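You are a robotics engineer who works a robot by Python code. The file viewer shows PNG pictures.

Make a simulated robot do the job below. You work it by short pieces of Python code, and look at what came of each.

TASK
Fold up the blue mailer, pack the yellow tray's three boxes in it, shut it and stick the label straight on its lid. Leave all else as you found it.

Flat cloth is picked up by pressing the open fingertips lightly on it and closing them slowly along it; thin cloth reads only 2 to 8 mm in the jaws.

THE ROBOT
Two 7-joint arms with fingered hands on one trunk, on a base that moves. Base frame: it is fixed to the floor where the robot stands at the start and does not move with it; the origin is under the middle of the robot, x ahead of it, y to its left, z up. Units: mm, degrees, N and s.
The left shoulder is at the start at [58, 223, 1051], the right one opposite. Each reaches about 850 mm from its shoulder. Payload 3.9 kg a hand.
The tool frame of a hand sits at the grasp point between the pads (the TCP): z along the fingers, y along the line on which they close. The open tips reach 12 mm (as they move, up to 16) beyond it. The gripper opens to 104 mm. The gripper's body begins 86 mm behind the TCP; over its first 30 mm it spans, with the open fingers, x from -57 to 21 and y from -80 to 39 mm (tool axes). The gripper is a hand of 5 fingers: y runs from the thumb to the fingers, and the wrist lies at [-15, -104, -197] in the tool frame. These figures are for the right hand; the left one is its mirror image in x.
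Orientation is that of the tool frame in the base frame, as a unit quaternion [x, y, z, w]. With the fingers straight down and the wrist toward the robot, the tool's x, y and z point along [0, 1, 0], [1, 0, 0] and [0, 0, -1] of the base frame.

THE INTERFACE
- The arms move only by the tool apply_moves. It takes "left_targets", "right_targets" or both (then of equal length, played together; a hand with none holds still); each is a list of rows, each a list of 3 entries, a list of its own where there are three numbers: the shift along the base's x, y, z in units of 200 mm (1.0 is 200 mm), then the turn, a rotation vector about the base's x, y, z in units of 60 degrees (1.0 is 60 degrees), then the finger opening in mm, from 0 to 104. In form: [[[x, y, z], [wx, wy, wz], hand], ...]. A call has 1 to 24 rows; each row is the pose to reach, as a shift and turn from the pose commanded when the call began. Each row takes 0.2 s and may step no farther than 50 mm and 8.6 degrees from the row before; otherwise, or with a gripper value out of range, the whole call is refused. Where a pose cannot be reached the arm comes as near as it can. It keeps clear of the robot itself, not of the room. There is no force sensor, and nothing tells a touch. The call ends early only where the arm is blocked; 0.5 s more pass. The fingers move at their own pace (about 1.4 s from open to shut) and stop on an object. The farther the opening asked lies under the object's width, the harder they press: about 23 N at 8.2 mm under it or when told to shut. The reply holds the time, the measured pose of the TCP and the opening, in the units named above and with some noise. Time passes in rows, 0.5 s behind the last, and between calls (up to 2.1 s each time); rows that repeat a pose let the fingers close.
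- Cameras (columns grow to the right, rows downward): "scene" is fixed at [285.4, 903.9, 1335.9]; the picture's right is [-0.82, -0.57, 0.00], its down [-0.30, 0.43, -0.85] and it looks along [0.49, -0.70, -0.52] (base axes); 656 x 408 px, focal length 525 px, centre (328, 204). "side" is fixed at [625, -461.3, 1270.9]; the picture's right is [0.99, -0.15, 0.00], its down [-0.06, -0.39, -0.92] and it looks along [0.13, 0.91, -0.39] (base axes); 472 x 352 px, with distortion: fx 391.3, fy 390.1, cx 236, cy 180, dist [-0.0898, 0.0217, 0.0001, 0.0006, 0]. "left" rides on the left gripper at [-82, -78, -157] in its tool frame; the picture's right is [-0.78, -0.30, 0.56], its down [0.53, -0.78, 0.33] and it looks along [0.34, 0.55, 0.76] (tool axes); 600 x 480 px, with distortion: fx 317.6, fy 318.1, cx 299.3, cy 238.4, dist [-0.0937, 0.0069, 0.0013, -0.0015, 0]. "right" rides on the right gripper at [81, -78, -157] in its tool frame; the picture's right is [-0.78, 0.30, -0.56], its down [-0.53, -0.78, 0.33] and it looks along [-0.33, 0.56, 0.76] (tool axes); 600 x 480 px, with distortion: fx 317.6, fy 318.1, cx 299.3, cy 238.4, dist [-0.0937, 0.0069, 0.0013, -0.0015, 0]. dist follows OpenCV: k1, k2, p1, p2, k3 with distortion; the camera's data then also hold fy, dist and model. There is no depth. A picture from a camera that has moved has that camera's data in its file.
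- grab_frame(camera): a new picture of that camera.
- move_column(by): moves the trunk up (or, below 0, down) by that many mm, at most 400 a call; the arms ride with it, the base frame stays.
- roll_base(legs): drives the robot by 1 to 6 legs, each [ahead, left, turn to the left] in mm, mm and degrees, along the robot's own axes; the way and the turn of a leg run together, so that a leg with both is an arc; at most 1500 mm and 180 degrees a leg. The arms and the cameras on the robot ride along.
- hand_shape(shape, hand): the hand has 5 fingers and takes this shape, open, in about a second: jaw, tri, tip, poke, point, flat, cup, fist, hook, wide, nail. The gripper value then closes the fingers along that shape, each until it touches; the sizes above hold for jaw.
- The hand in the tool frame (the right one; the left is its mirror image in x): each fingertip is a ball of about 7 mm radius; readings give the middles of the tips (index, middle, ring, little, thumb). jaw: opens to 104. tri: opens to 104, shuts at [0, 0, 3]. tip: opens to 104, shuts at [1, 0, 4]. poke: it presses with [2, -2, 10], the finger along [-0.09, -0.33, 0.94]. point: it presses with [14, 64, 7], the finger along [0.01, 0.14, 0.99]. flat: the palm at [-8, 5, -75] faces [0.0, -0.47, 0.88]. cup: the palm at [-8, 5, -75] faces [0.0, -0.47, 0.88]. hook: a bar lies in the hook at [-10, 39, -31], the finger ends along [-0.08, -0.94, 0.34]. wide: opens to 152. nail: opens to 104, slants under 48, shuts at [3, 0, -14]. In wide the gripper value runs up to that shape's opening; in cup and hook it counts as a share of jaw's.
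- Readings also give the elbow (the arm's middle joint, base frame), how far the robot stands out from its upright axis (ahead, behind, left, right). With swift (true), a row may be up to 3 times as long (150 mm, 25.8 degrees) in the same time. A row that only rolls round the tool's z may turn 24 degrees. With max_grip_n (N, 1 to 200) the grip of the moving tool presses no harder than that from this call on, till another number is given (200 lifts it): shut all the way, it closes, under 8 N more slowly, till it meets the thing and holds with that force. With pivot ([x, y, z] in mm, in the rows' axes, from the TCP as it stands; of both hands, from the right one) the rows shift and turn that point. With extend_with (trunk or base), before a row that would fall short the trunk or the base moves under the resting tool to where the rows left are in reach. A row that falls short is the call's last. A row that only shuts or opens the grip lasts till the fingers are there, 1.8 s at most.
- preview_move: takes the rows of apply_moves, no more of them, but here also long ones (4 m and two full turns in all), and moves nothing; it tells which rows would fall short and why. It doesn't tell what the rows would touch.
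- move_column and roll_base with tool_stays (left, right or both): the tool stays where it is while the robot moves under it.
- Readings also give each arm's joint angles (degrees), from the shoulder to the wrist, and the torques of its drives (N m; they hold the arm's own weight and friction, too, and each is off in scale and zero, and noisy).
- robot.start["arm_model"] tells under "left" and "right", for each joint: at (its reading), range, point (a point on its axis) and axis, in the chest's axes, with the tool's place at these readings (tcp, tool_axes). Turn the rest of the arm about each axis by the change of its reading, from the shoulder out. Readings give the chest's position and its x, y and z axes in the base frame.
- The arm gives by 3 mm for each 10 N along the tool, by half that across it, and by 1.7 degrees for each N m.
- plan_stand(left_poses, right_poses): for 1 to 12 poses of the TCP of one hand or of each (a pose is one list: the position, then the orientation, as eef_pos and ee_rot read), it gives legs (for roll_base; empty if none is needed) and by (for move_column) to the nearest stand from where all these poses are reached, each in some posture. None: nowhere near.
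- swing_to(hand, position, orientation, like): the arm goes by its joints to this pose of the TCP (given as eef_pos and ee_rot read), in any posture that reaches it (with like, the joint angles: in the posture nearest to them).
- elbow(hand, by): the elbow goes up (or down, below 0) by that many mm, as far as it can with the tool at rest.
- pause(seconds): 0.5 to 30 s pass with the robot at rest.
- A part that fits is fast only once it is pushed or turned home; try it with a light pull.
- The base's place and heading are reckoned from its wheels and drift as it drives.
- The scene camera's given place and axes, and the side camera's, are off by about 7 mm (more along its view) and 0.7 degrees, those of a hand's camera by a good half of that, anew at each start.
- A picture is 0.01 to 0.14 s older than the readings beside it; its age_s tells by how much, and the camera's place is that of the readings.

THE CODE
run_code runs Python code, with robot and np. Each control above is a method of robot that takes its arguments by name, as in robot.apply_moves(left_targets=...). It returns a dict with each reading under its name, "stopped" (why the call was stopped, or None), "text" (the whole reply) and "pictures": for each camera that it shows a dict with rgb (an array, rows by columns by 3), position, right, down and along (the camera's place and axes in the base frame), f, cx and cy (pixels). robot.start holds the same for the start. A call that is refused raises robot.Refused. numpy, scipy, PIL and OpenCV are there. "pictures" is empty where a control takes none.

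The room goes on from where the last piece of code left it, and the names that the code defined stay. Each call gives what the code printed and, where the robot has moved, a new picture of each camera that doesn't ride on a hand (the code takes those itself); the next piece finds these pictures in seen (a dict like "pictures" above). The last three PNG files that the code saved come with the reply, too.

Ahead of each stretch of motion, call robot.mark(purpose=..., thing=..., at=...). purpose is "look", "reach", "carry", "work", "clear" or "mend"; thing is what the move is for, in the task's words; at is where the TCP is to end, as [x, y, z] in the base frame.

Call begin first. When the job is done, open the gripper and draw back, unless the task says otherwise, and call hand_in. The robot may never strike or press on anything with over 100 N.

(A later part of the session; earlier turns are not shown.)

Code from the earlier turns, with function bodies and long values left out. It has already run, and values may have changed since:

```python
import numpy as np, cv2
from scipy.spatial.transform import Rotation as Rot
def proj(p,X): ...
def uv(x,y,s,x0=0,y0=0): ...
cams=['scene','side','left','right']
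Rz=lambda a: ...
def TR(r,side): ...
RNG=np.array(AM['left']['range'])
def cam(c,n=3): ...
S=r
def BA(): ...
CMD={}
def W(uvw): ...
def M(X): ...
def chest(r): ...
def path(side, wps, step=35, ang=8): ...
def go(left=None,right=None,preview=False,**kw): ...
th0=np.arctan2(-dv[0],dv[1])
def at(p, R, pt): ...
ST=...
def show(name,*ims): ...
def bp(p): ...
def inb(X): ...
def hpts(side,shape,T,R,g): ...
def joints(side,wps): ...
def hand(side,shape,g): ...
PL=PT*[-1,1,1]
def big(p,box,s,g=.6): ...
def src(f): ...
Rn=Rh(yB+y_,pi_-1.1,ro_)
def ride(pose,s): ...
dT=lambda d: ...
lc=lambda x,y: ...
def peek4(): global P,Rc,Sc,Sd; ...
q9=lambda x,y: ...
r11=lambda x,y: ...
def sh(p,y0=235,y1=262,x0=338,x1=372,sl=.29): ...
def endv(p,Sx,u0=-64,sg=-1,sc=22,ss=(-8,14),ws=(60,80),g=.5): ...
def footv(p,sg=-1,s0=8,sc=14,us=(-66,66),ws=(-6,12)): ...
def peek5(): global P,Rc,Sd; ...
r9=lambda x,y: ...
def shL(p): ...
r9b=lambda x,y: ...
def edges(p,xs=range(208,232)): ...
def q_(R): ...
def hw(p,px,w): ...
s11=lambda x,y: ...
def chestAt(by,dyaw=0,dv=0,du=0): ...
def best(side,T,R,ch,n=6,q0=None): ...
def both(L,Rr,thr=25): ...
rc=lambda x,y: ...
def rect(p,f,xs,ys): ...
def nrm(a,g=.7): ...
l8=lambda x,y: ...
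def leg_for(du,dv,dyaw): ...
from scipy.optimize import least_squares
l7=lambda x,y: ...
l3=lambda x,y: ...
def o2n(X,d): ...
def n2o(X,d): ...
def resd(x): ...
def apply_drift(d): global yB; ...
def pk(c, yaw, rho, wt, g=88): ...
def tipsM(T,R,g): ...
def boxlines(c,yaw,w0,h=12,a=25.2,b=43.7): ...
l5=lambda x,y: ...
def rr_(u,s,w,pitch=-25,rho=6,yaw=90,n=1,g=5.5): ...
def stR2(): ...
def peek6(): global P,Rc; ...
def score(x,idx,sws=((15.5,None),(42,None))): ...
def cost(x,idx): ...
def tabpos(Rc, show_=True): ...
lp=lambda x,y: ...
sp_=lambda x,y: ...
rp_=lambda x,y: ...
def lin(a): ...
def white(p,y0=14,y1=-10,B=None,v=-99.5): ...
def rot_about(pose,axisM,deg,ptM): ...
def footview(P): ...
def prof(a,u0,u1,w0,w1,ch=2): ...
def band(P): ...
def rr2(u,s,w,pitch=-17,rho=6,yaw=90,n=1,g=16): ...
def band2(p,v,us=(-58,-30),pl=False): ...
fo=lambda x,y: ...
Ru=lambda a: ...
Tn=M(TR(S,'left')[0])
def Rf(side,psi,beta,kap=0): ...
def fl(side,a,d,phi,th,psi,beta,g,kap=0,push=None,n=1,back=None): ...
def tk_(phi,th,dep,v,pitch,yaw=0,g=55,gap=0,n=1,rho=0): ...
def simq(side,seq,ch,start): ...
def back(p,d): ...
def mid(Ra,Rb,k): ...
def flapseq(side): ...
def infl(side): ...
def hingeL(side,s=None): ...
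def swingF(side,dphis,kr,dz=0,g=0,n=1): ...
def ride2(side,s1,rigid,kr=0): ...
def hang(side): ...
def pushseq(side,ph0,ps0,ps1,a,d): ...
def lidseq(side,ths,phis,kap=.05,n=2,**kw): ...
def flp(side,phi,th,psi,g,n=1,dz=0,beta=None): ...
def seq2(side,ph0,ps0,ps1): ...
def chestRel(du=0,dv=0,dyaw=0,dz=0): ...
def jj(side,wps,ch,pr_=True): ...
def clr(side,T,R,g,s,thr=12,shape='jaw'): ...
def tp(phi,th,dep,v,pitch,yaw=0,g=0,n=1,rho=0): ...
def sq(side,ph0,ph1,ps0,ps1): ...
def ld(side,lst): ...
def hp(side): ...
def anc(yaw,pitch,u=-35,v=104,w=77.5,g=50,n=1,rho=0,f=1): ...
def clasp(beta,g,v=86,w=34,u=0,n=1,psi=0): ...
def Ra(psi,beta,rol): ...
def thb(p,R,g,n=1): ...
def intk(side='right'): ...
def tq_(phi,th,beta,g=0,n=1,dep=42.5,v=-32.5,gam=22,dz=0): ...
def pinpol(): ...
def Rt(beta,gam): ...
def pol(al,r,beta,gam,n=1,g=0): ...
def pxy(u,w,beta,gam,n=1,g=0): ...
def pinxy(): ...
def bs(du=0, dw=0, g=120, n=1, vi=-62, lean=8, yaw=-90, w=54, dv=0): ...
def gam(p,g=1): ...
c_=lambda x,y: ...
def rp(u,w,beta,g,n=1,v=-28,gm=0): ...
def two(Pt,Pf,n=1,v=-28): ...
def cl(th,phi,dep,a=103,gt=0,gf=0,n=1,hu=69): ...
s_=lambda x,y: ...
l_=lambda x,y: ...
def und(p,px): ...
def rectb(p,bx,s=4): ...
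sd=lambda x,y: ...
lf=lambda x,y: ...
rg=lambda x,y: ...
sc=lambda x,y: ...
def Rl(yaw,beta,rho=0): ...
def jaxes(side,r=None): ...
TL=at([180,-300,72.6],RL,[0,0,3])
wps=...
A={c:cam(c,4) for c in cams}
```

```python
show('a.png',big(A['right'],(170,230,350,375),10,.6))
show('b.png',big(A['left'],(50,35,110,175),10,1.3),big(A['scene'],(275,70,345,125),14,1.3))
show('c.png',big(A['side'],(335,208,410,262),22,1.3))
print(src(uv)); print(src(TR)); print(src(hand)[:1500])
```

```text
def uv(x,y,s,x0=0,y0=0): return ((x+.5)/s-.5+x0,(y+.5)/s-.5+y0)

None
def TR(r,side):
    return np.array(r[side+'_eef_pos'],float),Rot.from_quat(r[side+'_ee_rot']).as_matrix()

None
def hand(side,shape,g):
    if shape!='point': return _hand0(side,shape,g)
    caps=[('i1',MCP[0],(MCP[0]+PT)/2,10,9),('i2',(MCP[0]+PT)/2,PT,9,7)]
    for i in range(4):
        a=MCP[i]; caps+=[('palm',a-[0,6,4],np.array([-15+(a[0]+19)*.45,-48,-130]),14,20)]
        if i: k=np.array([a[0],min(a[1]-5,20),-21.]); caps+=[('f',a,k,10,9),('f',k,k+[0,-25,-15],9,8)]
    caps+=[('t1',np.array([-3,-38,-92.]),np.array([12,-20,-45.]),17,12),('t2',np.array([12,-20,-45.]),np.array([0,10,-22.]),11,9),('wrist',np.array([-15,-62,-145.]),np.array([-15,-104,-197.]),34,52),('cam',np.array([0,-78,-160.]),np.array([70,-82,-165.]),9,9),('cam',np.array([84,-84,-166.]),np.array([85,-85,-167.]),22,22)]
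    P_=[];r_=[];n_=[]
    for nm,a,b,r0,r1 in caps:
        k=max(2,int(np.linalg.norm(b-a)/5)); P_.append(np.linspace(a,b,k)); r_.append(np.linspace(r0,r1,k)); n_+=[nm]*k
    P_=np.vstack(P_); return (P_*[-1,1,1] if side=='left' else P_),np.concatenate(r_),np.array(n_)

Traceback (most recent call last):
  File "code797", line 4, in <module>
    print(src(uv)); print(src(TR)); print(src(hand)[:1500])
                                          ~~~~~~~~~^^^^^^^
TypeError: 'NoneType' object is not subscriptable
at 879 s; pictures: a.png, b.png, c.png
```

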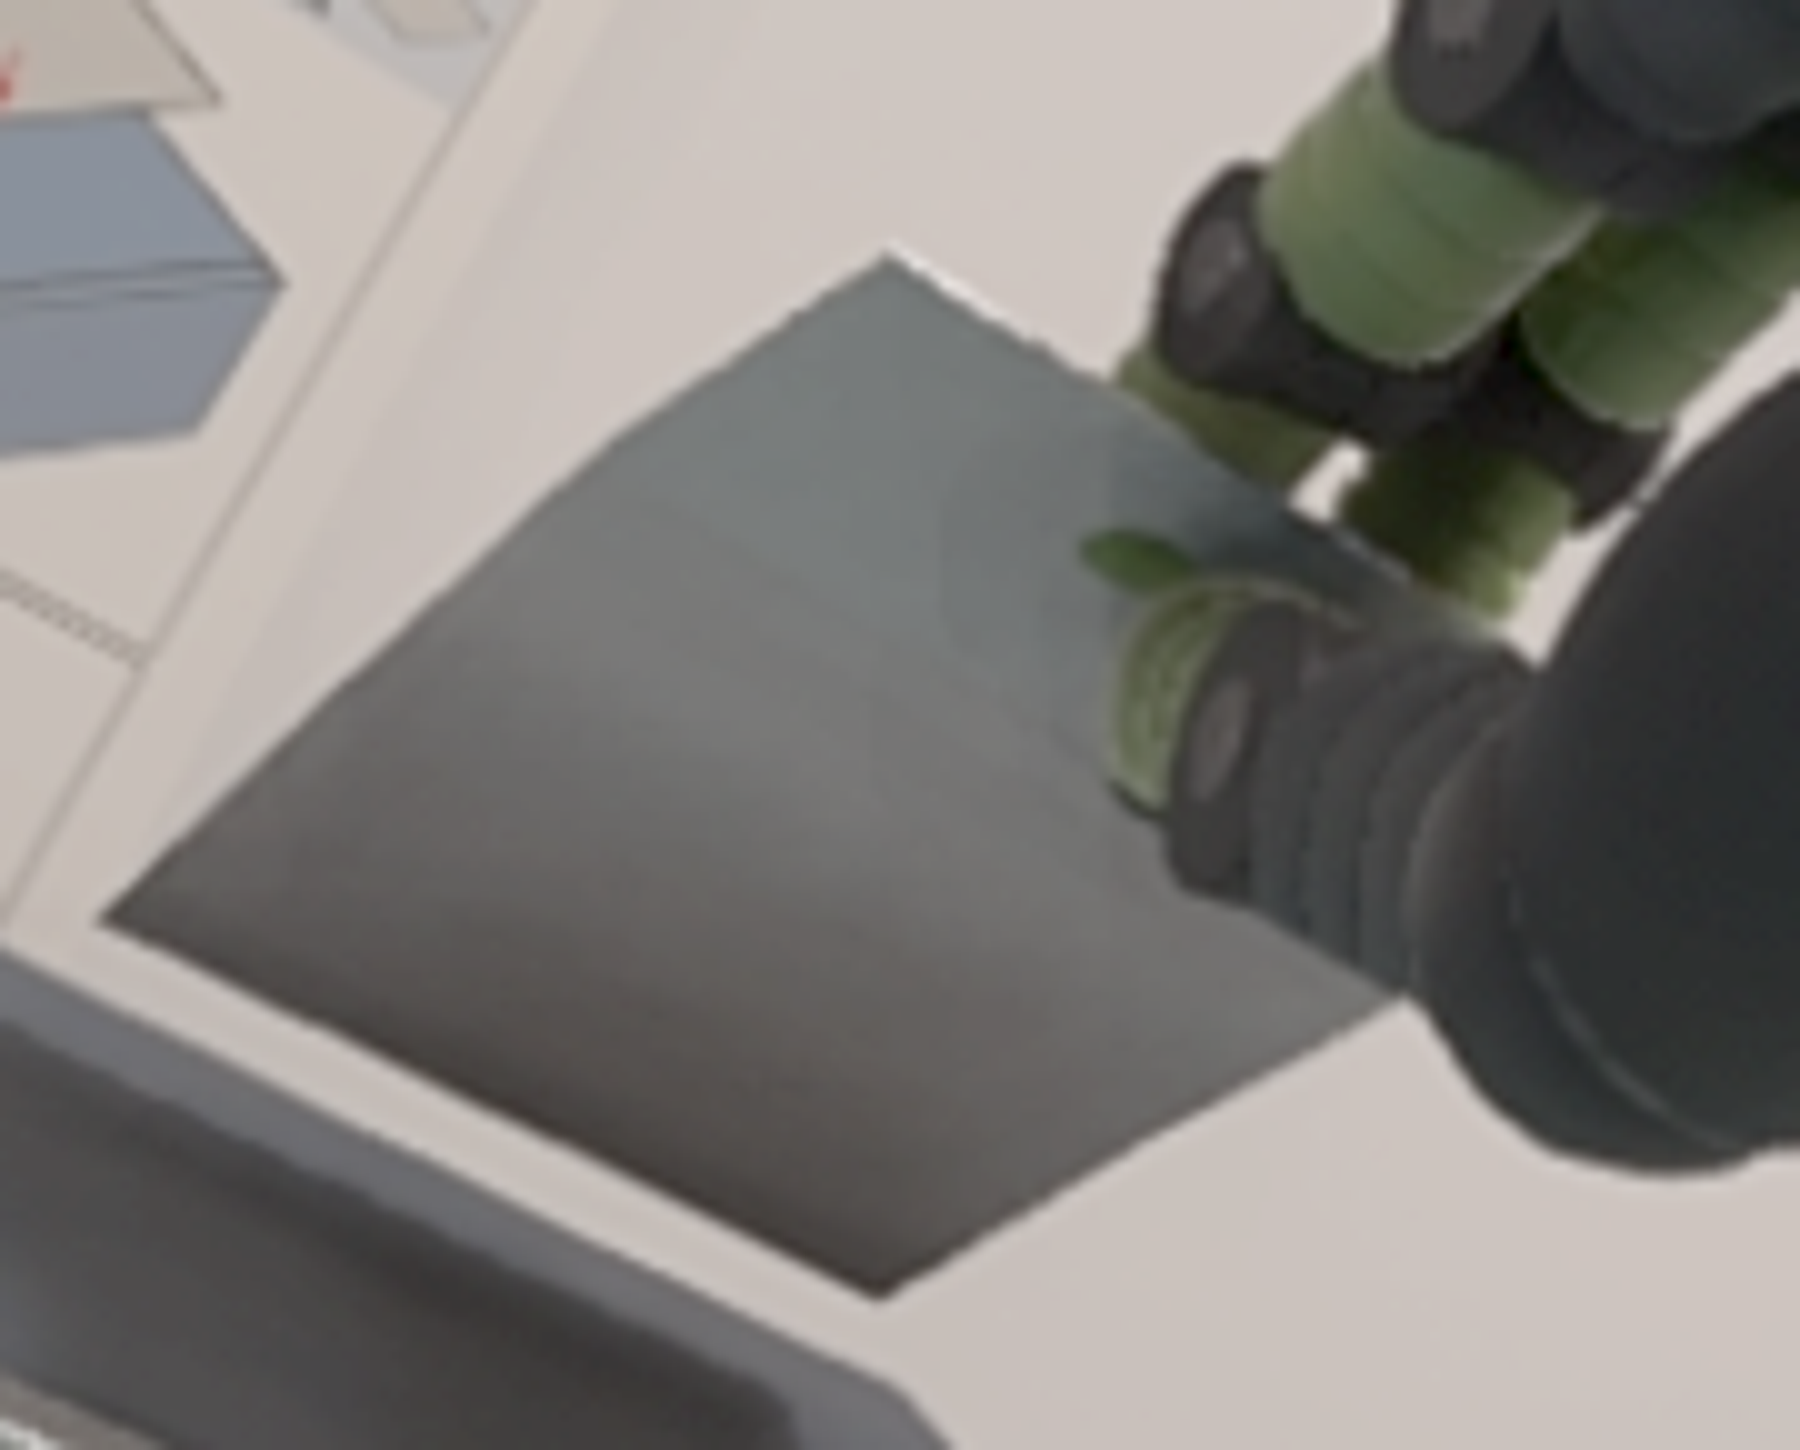

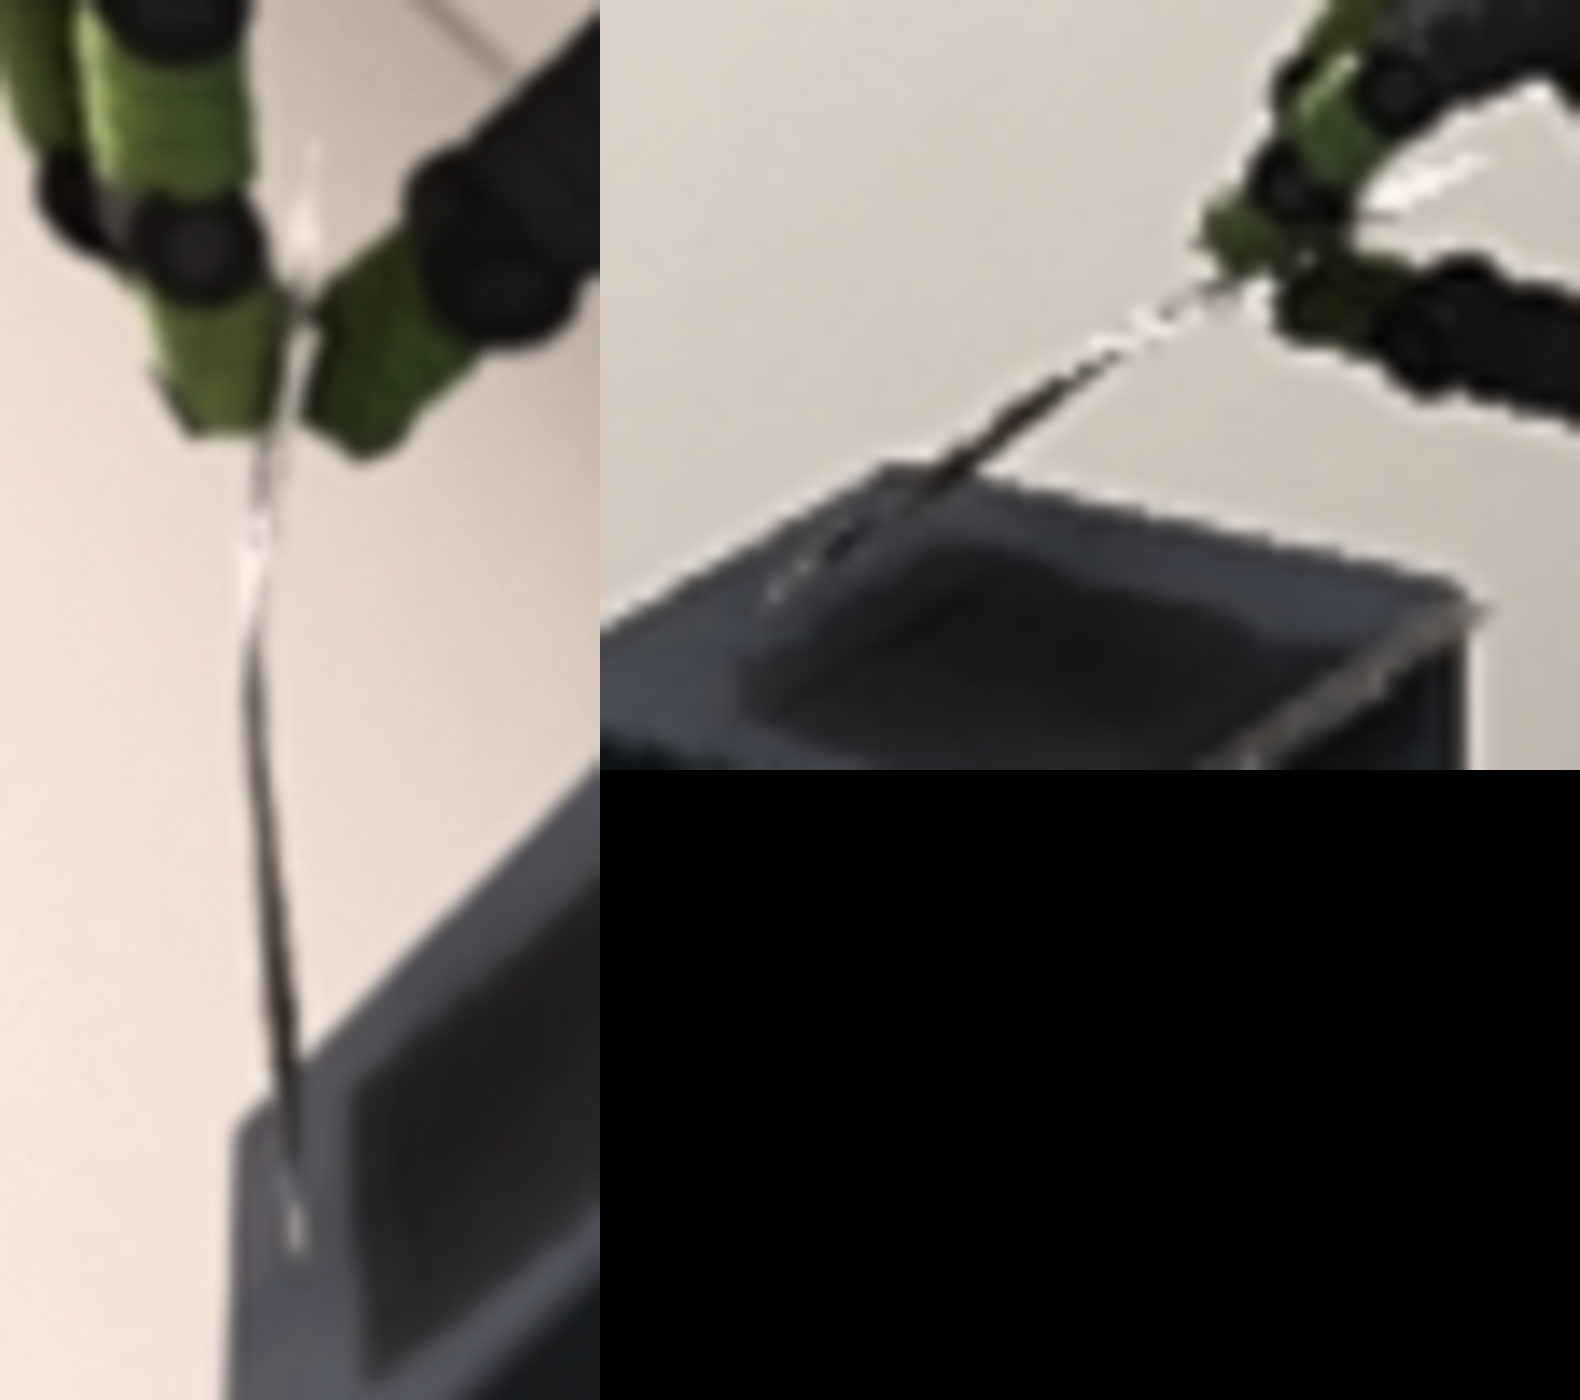

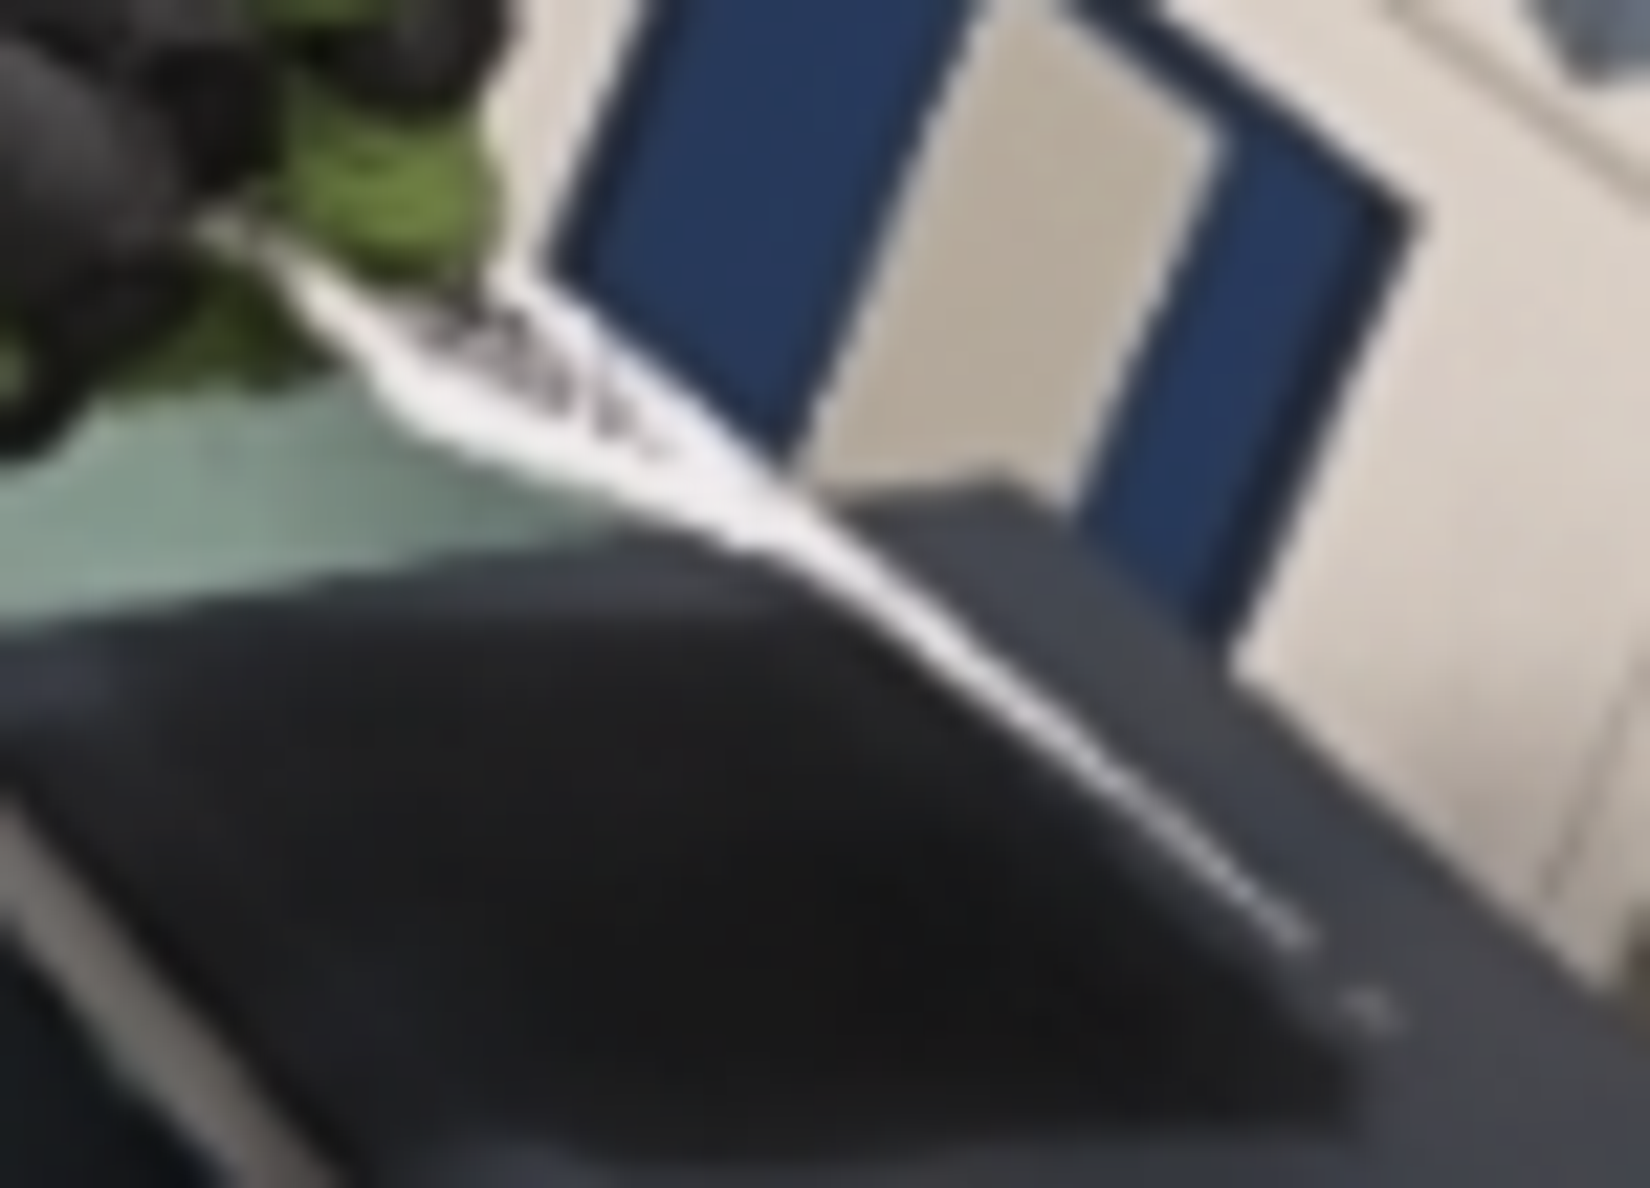

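```python
LW,LL=77.0,114.4
def labpts(y):
    # y: near-edge centre u,v,w, yaw, roll, slopes s1,s2,s3 (deg down); M frame
    Rr=Rot.from_euler('ZYX',[y[3],y[5],y[4]],degrees=True).as_matrix()
    ey=Rr[:,1]; c=[np.array(y[:3],float)]
    for s_ in y[5:8]:
        d=Rr@Rot.from_euler('Y',s_-y[5],degrees=True).as_matrix()[:,0]; c.append(c[-1]+d*LL/3)
    o={}
    for nm,cc in zip(['N','H1','H2','F'],c): o[nm]=cc; o[nm+'L']=cc+ey*LW/2; o[nm+'R']=cc-ey*LW/2
    return o
def dline(px,a,b):
    d=(b-a)/np.linalg.norm(b-a); return float((px-a)[0]*d[1]-(px-a)[1]*d[0])
def labfit(obs,lobs,y0,wp=None):
    def f(y):
        P_=labpts(y); r=[w_*(proj(p,W(P_[k]))[0]-np.array(u)) for p,u,k,w_ in obs]
        r2=[dline(np.array(u),*proj(p,W(np.array([P_[a],P_[b]])))) for p,u,a,b in lobs]
        return np.r_[np.ravel(r),r2,(y-np.array(y0))*(.003 if wp is None else np.array(wp))]
    s=least_squares(f,np.array(y0,float),loss='soft_l1',f_scale=1.5); print(s.x.round(1),s.fun.round(1)); return s.x
R_,L_,Sc_,Sd_=A['right'],A['left'],A['scene'],A['side']
ob=[(R_,uv(888,255,10,170,230),'NL',1),(R_,uv(610,440,10,170,230),'H1L',.4),(R_,uv(100,918,10,170,230),'FL',1),(R_,uv(878,1302,10,170,230),'FR',1),
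(L_,uv(315,145,10,50,35),'NRx',.5),(L_,uv(298,1255,10,50,35),'FL',.5),(Sc_,uv(890,155,14,275,70),'NR',.5),(Sc_,uv(165,602,14,275,70),'FL',.5),
(Sd_,uv(405,420,22,335,208),'NR',.7),(Sd_,uv(1395,1025,22,335,208),'FR',.5),(Sd_,uv(770,550,22,335,208),'H1R',.4)]
ob=[(a,b,c.replace('x',''),d) for a,b,c,d in ob]
lo=[(R_,uv(1400,997,10,170,230),'H1R','H2R'),(R_,uv(1300,512,10,170,230),'NL','NR'),(R_,uv(1410,583,10,170,230),'NL','NR'),(R_,uv(350,682,10,170,230),'H1L','H2L')]
YL=labfit(ob,lo,[180,-300,152,0,0,25,40,45]); PL=labpts(YL); print({k:v.round(1).tolist() for k,v in PL.items()})
YL2=labfit(ob[:4],lo,YL,[.2,.2,.2,.003,.003,.003,.003,.003])
Tn,Rn=TR(S,'right'); LT={k:Rn.T@(W(v)-Tn) for k,v in PL.items()}; print({k:v.round(1).tolist() for k,v in LT.items()})
```

```text
Traceback (most recent call last):
  File "code798", line 25, in <module>
    YL=labfit(ob,lo,[180,-300,152,0,0,25,40,45]); PL=labpts(YL); print({k:v.round(1).tolist() for k,v in PL.items()})
  File "code798", line 18, in labfit
    s=least_squares(f,np.array(y0,float),loss='soft_l1',f_scale=1.5); print(s.x.round(1),s.fun.round(1)); return s.x
  File "code798", line 16, in f
    r2=[dline(np.array(u),*proj(p,W(np.array([P_[a],P_[b]])))) for p,u,a,b in lobs]
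                                  ~^^^^^^^^^^^^^^^^^^^^^^^^^
  File "code15", line 3, in W
    def W(uvw): return c0+Rz(th0)@np.array(uvw,float)
                          ~~~~~~~^~~~~~~~~~~~~~~~~~~~
ValueError: matmul: Input operand 1 has a mismatch in its core dimension 0, with gufunc signature (n?,k),(k,m?)->(n?,m?) (size 2 is different from 3)
at 879 s; pictures: none, as the robot has not moved
```

```python
def labfit(obs,lobs,y0,wp=None):
    def f(y):
        P_=labpts(y); r=[w_*(proj(p,W(P_[k]))[0]-np.array(u)) for p,u,k,w_ in obs]
        r2=[dline(np.array(u),*proj(p,[W(P_[a]),W(P_[b])])) for p,u,a,b in lobs]
        return np.r_[np.ravel(r),r2,(y-np.array(y0))*(.003 if wp is None else np.array(wp))]
    s=least_squares(f,np.array(y0,float),loss='soft_l1',f_scale=1.5); print(s.x.round(1),s.fun.round(1)); return s.x
YL=labfit(ob,lo,[180,-300,152,0,0,25,40,45]); PL=labpts(YL); print({k:v.round(1).tolist() for k,v in PL.items()})
YL2=labfit(ob[:4],lo,YL,[.2,.2,.2,.003,.003,.003,.003,.003])
Tn,Rn=TR(S,'right'); LT={k:Rn.T@(W(v)-Tn) for k,v in PL.items()}; print({k:v.round(1).tolist() for k,v in LT.items()})
```

```text
[ 180.3 -300.9  150.4    1.5   -0.1   22.3   45.8   37.6] [ 0.2  0.1 -0.4 -0.7 -1.1 -0.3  1.6  0.3  0.2 -1.3  0.   1.6  0.2 -0.4 -1.7  0.6  0.5 -0.2 -0.  -0.7  1.2 -0.5 -0.7  0.2  0.   0.2  0.  -0.  -0.   0.  -0.  -0.   0.  -0. ]
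{'N': [180.3, -300.9, 150.4], 'NL': [179.2, -262.4, 150.3], 'NR': [181.3, -339.4, 150.4], 'H1': [215.6, -299.9, 135.9], 'H1L': [214.5, -261.4, 135.8], 'H1R': [216.6, -338.4, 135.9], 'H2': [242.1, -299.2, 108.5], 'H2L': [241.1, -260.7, 108.5], 'H2R': [243.2, -337.7, 108.6], 'F': [272.3, -298.4, 85.2], 'FL': [271.3, -260.0, 85.2], 'FR': [273.4, -336.9, 85.3]}
[ 185.1 -302.2  150.9    1.5    0.2   24.8   43.7   39.2] [ 0.2 -0.1 -0.5 -0.1 -0.5 -0.2  0.7  0.1 -0.   0.2  0.1  0.   1.  -0.3  0.1  0.   0.   0.  -0.   0. ]
{'N': [-0.2, -0.8, -12.2], 'NL': [38.2, -1.5, -13.6], 'NR': [-38.7, -0.0, -10.9], 'H1': [1.1, -1.1, 25.9], 'H1L': [39.6, -1.8, 24.5], 'H1R': [-37.4, -0.3, 27.2], 'H2': [2.0, -16.5, 60.7], 'H2L': [40.5, -17.3, 59.4], 'H2R': [-36.5, -15.8, 62.1], 'F': [3.1, -26.9, 97.4], 'FL': [41.6, -27.6, 96.1], 'FR': [-35.4, -26.1, 98.8]}
at 879 s; pictures: none, as the robot has not moved
```

```python
yB=ST['yaw']
BL_=22
def Rlab(beta=BL_,dy=0): return Rz(th0)@Rz(np.radians(yB+dy))@Rz(th0).T@Rl(0,beta)@Rot.from_euler('Y',-2.0,degrees=True).as_matrix()
RP=Rlab()
ex=Rz(th0).T@RP@(LT['FL']-LT['FR']); print('edge dir',np.degrees(np.arctan2(-ex[0],ex[1])),ex)
TH=at(bp([59,-21,69.5+13]),RP,LT['F']); print(TH,inb(TH))
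T0=M(CMD['right'][0])
wpc=[(T0+[-30,10,12],None,None),(np.array([60,-200,165.]),Rlab(22,7),None),(np.array([5,-70,160.]),Rlab(22,1),None),(TH+[-8,-25,6],RP,None),(TH,RP,None)]
joints('right',wpc)
Lh=hp('left')
for T,R,g in path('right',wpc):
    X=np.array([M(T+R@(LT[a]*(1-k)+LT[b]*k)) for a,b in(('FL','FR'),('H2L','H2R'),('H1L','H1R')) for k in np.linspace(0,1,9)])
    d=(np.linalg.norm(X[:,None]-Lh[0],axis=2)-Lh[1]).min()
    Xh,rh,_=hpts('right','jaw',M(T),R,0); d2=(np.linalg.norm(Xh[:,None]-Lh[0],axis=2)-Lh[1]-rh[:,None]).min()
    print(M(T).round(),'label-left',round(d,1),'min w',X[:,2].min().round(),'hand-hand',round(d2),clr('right',M(T),R,0,ST,40))
go(right=wpc,preview=True)
```

```text
edge dir -12.32976259092795 [16.44 75.21 -1.39]
[  4.    36.53 143.92] [[-21.3  -20.7  143.92]]
0 [58, 23, -66, 68, -88, -23, 144] 0.0 [-357. -353.  167.]
1 [40, 14, -37, 78, -81, -8, 110] 0.0 [-385. -291.   90.]
2 [35, 14, -37, 87, -59, -13, 85] 0.0 [-405. -283.   74.]
3 [32, 16, -40, 95, -55, -20, 79] 0.0 [-422. -283.   66.]
4 [30, 17, -43, 102, -54, -28, 77] 0.0 [-437. -282.   59.]
5 [29, 16, -48, 105, -56, -34, 76] 0.0 [-437. -276.   56.]
6 [29, 15, -52, 107, -59, -40, 76] 0.0 [-435. -270.   54.]
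7 [29, 14, -57, 109, -61, -46, 76] 0.0 [-431. -261.   52.]
8 [29, 11, -61, 110, -63, -51, 75] 0.0 [-427. -247.   48.]
9 [28, 8, -64, 110, -66, -56, 73] 0.0 [-424. -230.   43.]
10 [27, 5, -67, 108, -69, -59, 73] 0.0 [-417. -212.   41.]
11 [27, 2, -70, 106, -71, -61, 73] 0.0 [-410. -193.   39.]
12 [26, -2, -72, 103, -74, -64, 74] 0.0 [-404. -173.   39.]
13 [28, -6, -75, 98, -75, -66, 76] 0.0 [-391. -156.   44.]
[ 162. -290.  158.] label-left 223.6 min w 96.0 hand-hand 195 {}
[ 137. -267.  160.] label-left 197.5 min w 98.0 hand-hand 190 {}
[ 111. -245.  161.] label-left 173.2 min w 100.0 hand-hand 189 {}
[  86. -222.  163.] label-left 148.8 min w 101.0 hand-hand 183 {}
[  60. -200.  165.] label-left 127.7 min w 103.0 hand-hand 169 {}
[  49. -174.  164.] label-left 104.3 min w 102.0 hand-hand 150 {}
[  38. -148.  163.] label-left 79.4 min w 101.0 hand-hand 134 {}
[  27. -122.  162.] label-left 55.4 min w 100.0 hand-hand 122 {}
[ 16. -96. 161.] label-left 34.3 min w 99.0 hand-hand 113 {}
[  5. -70. 160.] label-left 22.6 min w 98.0 hand-hand 107 {}
[  2. -43. 157.] label-left 5.5 min w 95.0 hand-hand 98 {}
[ -1. -16. 153.] label-left 12.6 min w 91.0 hand-hand 91 {}
[ -4.  12. 150.] label-left 21.2 min w 88.0 hand-hand 90 {}
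[  4.  37. 144.] label-left 18.5 min w 82.0 hand-hand 84 {}
14 rows: every row is in reach
right fingertips at the last pose, as now bent (base frame): [[674.0, 368.0, 969.0], [672.0, 350.0, 970.0], [602.0, 346.0, 986.0], [595.0, 335.0, 988.0], [667.0, 360.0, 960.0]]
at 879 s; pictures: scene, side
```

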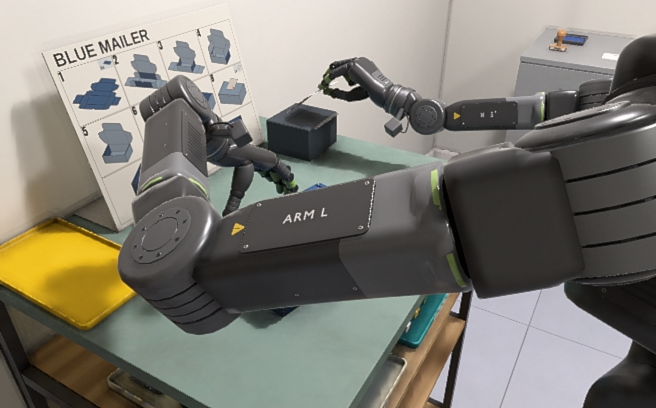

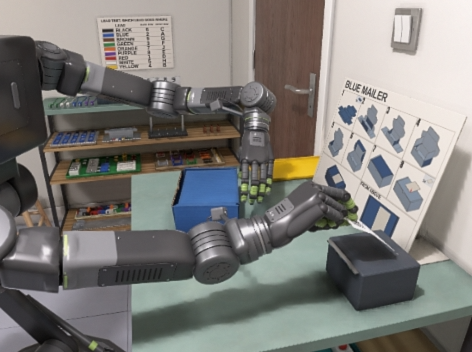

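```python
def Rlab(beta=22,dy=0):
    R=Rz(th0)@Rz(np.radians(yB+dy))@Rz(th0).T@Rl(0,beta)
    e=R@(LT['FL']-LT['FR']); e/=np.linalg.norm(e); t=Rz(th0)@Rz(np.radians(yB+dy))@np.array([0,1.,0]); c=np.cross(e,t)
    return Rot.from_rotvec(c/np.linalg.norm(c)*np.arcsin(np.linalg.norm(c))).as_matrix()@R
RP=Rlab(); TH=at(bp([59,-21,69.5+13]),RP,LT['F']); print(TH,inb(TH))
wpc=[(T0+[-30,8,12],None,None),(np.array([50,-205,164.]),Rlab(22,8),None),(np.array([-8,-110,160.]),Rlab(22,3),None),(np.array([-18,-50,156.]),Rlab(22,1),None),(TH+[-12,-30,6],RP,None),(TH,RP,None)]
for T,R,g in path('right',wpc):
    X=np.array([M(T+R@(LT[a]*(1-k)+LT[b]*k)) for a,b in(('FL','FR'),('H2L','H2R'),('H1L','H1R')) for k in np.linspace(0,1,9)])
    d=(np.linalg.norm(X[:,None]-Lh[0],axis=2)-Lh[1]).min()
    print(M(T).round(),'label-left',round(d,1),'min w',X[:,2].min().round())
ext=[(bp([-38,-21,87]),RP,None),(bp([-68,-21,94]),RP,None)]
go(right=wpc+ext,preview=True); joints('right',wpc+ext)
print(M(chest(S)[0]) if isinstance(chest(S),tuple) else chest(S))
```

```text
[  3.87  36.05 143.89] [[-21.32 -21.2  143.89]]
[ 162. -292.  158.] label-left 225.4 min w 96.0
[ 140. -275.  159.] label-left 204.5 min w 98.0
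[ 117. -257.  160.] label-left 185.1 min w 99.0
[  95. -240.  162.] label-left 165.0 min w 100.0
[  72. -222.  163.] label-left 147.1 min w 101.0
[  50. -205.  164.] label-left 131.6 min w 103.0
[  35. -181.  163.] label-left 108.9 min w 102.0
[  21. -157.  162.] label-left 87.9 min w 101.0
[   7. -134.  161.] label-left 69.8 min w 100.0
[  -8. -110.  160.] label-left 57.3 min w 99.0
[-13. -80. 158.] label-left 39.1 min w 97.0
[-18. -50. 156.] label-left 26.2 min w 95.0
[-13. -22. 153.] label-left 22.9 min w 92.0
[ -8.   6. 150.] label-left 24.0 min w 88.0
[  4.  36. 144.] label-left 18.7 min w 82.0
18 rows: every row is in reach
right fingertips at the last pose, as now bent (base frame): [[628.0, 374.0, 919.0], [625.0, 356.0, 920.0], [555.0, 352.0, 935.0], [548.0, 341.0, 937.0], [621.0, 366.0, 910.0]]
0 [59, 23, -66, 68, -89, -23, 145] 0.0 [-357. -354.  169.]
1 [44, 18, -44, 77, -85, -12, 122] 0.0 [-382. -315.  108.]
2 [36, 13, -34, 85, -61, -9, 87] 0.0 [-401. -281.   74.]
3 [33, 15, -36, 92, -54, -15, 80] 0.0 [-419. -281.   66.]
4 [30, 16, -38, 98, -52, -20, 77] 0.0 [-435. -280.   59.]
5 [27, 17, -41, 104, -53, -26, 75] 0.0 [-449. -279.   53.]
6 [26, 17, -45, 108, -55, -32, 75] 0.0 [-454. -274.   49.]
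7 [25, 17, -49, 111, -58, -38, 75] 0.0 [-456. -269.   47.]
8 [25, 16, -53, 113, -61, -43, 75] 0.0 [-457. -262.   43.]
9 [24, 14, -57, 115, -64, -49, 74] 0.0 [-457. -251.   39.]
10 [24, 11, -62, 114, -67, -53, 73] 0.0 [-448. -233.   35.]
11 [23, 7, -66, 112, -70, -58, 72] 0.0 [-439. -213.   32.]
12 [25, 3, -69, 108, -73, -61, 73] 0.0 [-424. -194.   34.]
13 [26, -1, -72, 104, -74, -64, 74] 0.0 [-410. -174.   37.]
14 [27, -6, -75, 97, -76, -66, 77] 0.0 [-391. -154.   44.]
15 [24, -5, -75, 95, -80, -66, 81] 0.0 [-408. -152.   36.]
16 [22, -4, -76, 92, -84, -65, 86] 0.0 [-421. -150.   30.]
17 [17, -3, -76, 97, -87, -65, 83] 0.0 [-446. -144.   22.]
[-472.3    79.49  337.91]
at 879 s; pictures: scene, side
```

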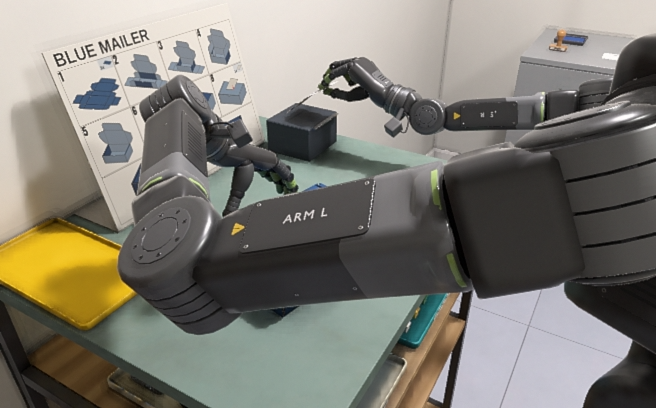

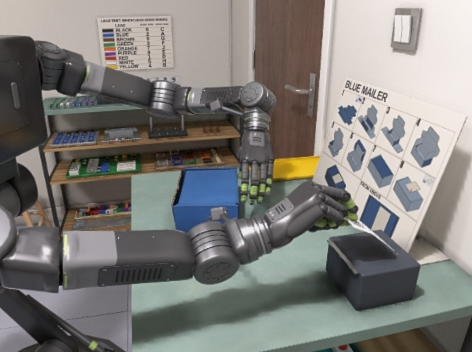

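```python
TH=TH+[0,0,4]
wpc=[(T0+[-30,8,14],None,None),(np.array([50,-205,168.]),Rlab(22,8),None),(np.array([-8,-110,165.]),Rlab(22,3),None),(np.array([-18,-50,161.]),Rlab(22,1),None),(TH+[-12,-30,6],RP,None),(TH,RP,None,2)]
robot.mark(purpose='carry',thing='label',at=W(TH).tolist())
r=go(right=wpc)
A={c:cam(c,4) for c in cams}
show('a.png',big(A['left'],(0,0,600,480),3,.9))
show('b.png',big(A['side'],(120,110,300,250),10,.9))
show('c.png',big(A['right'],(0,120,450,480),4,.7))
```

```text
left tcp [113.56  36.44  54.31] err [ 0.21 -1.06  0.2 ] 0.2deg g 122.2 q [ 62.  41. -52.  72.  96. -80. -50.] tq [17.45, 4.19, 6.71, 3.13, 0.81, 0.54, -0.14]
   tips [[95.0, -29.0, 56.7], [112.4, -32.6, 52.7], [129.9, -35.8, 55.1], [148.2, -34.8, 71.6], [125.5, 102.0, 57.4]]
right tcp [  3.64  37.41 147.21] err [-0.23  1.36 -0.68] 0.3deg g 0.0 q [ 38.  -4. -84.  98. -67. -77.  80.] tq [9.19, -5.45, 3.39, 6.67, -0.94, 0.37, 0.15]
   tips [[9.8, 43.5, 150.3], [7.2, 26.8, 150.5], [-63.6, 28.4, 167.3], [-71.5, 19.0, 168.2], [3.4, 37.6, 139.5]]
  >> right joints allow a turn about the tool's z of: [20.0, -170.0]
at 883 s; pictures: scene, side, a.png, b.png, c.png
```

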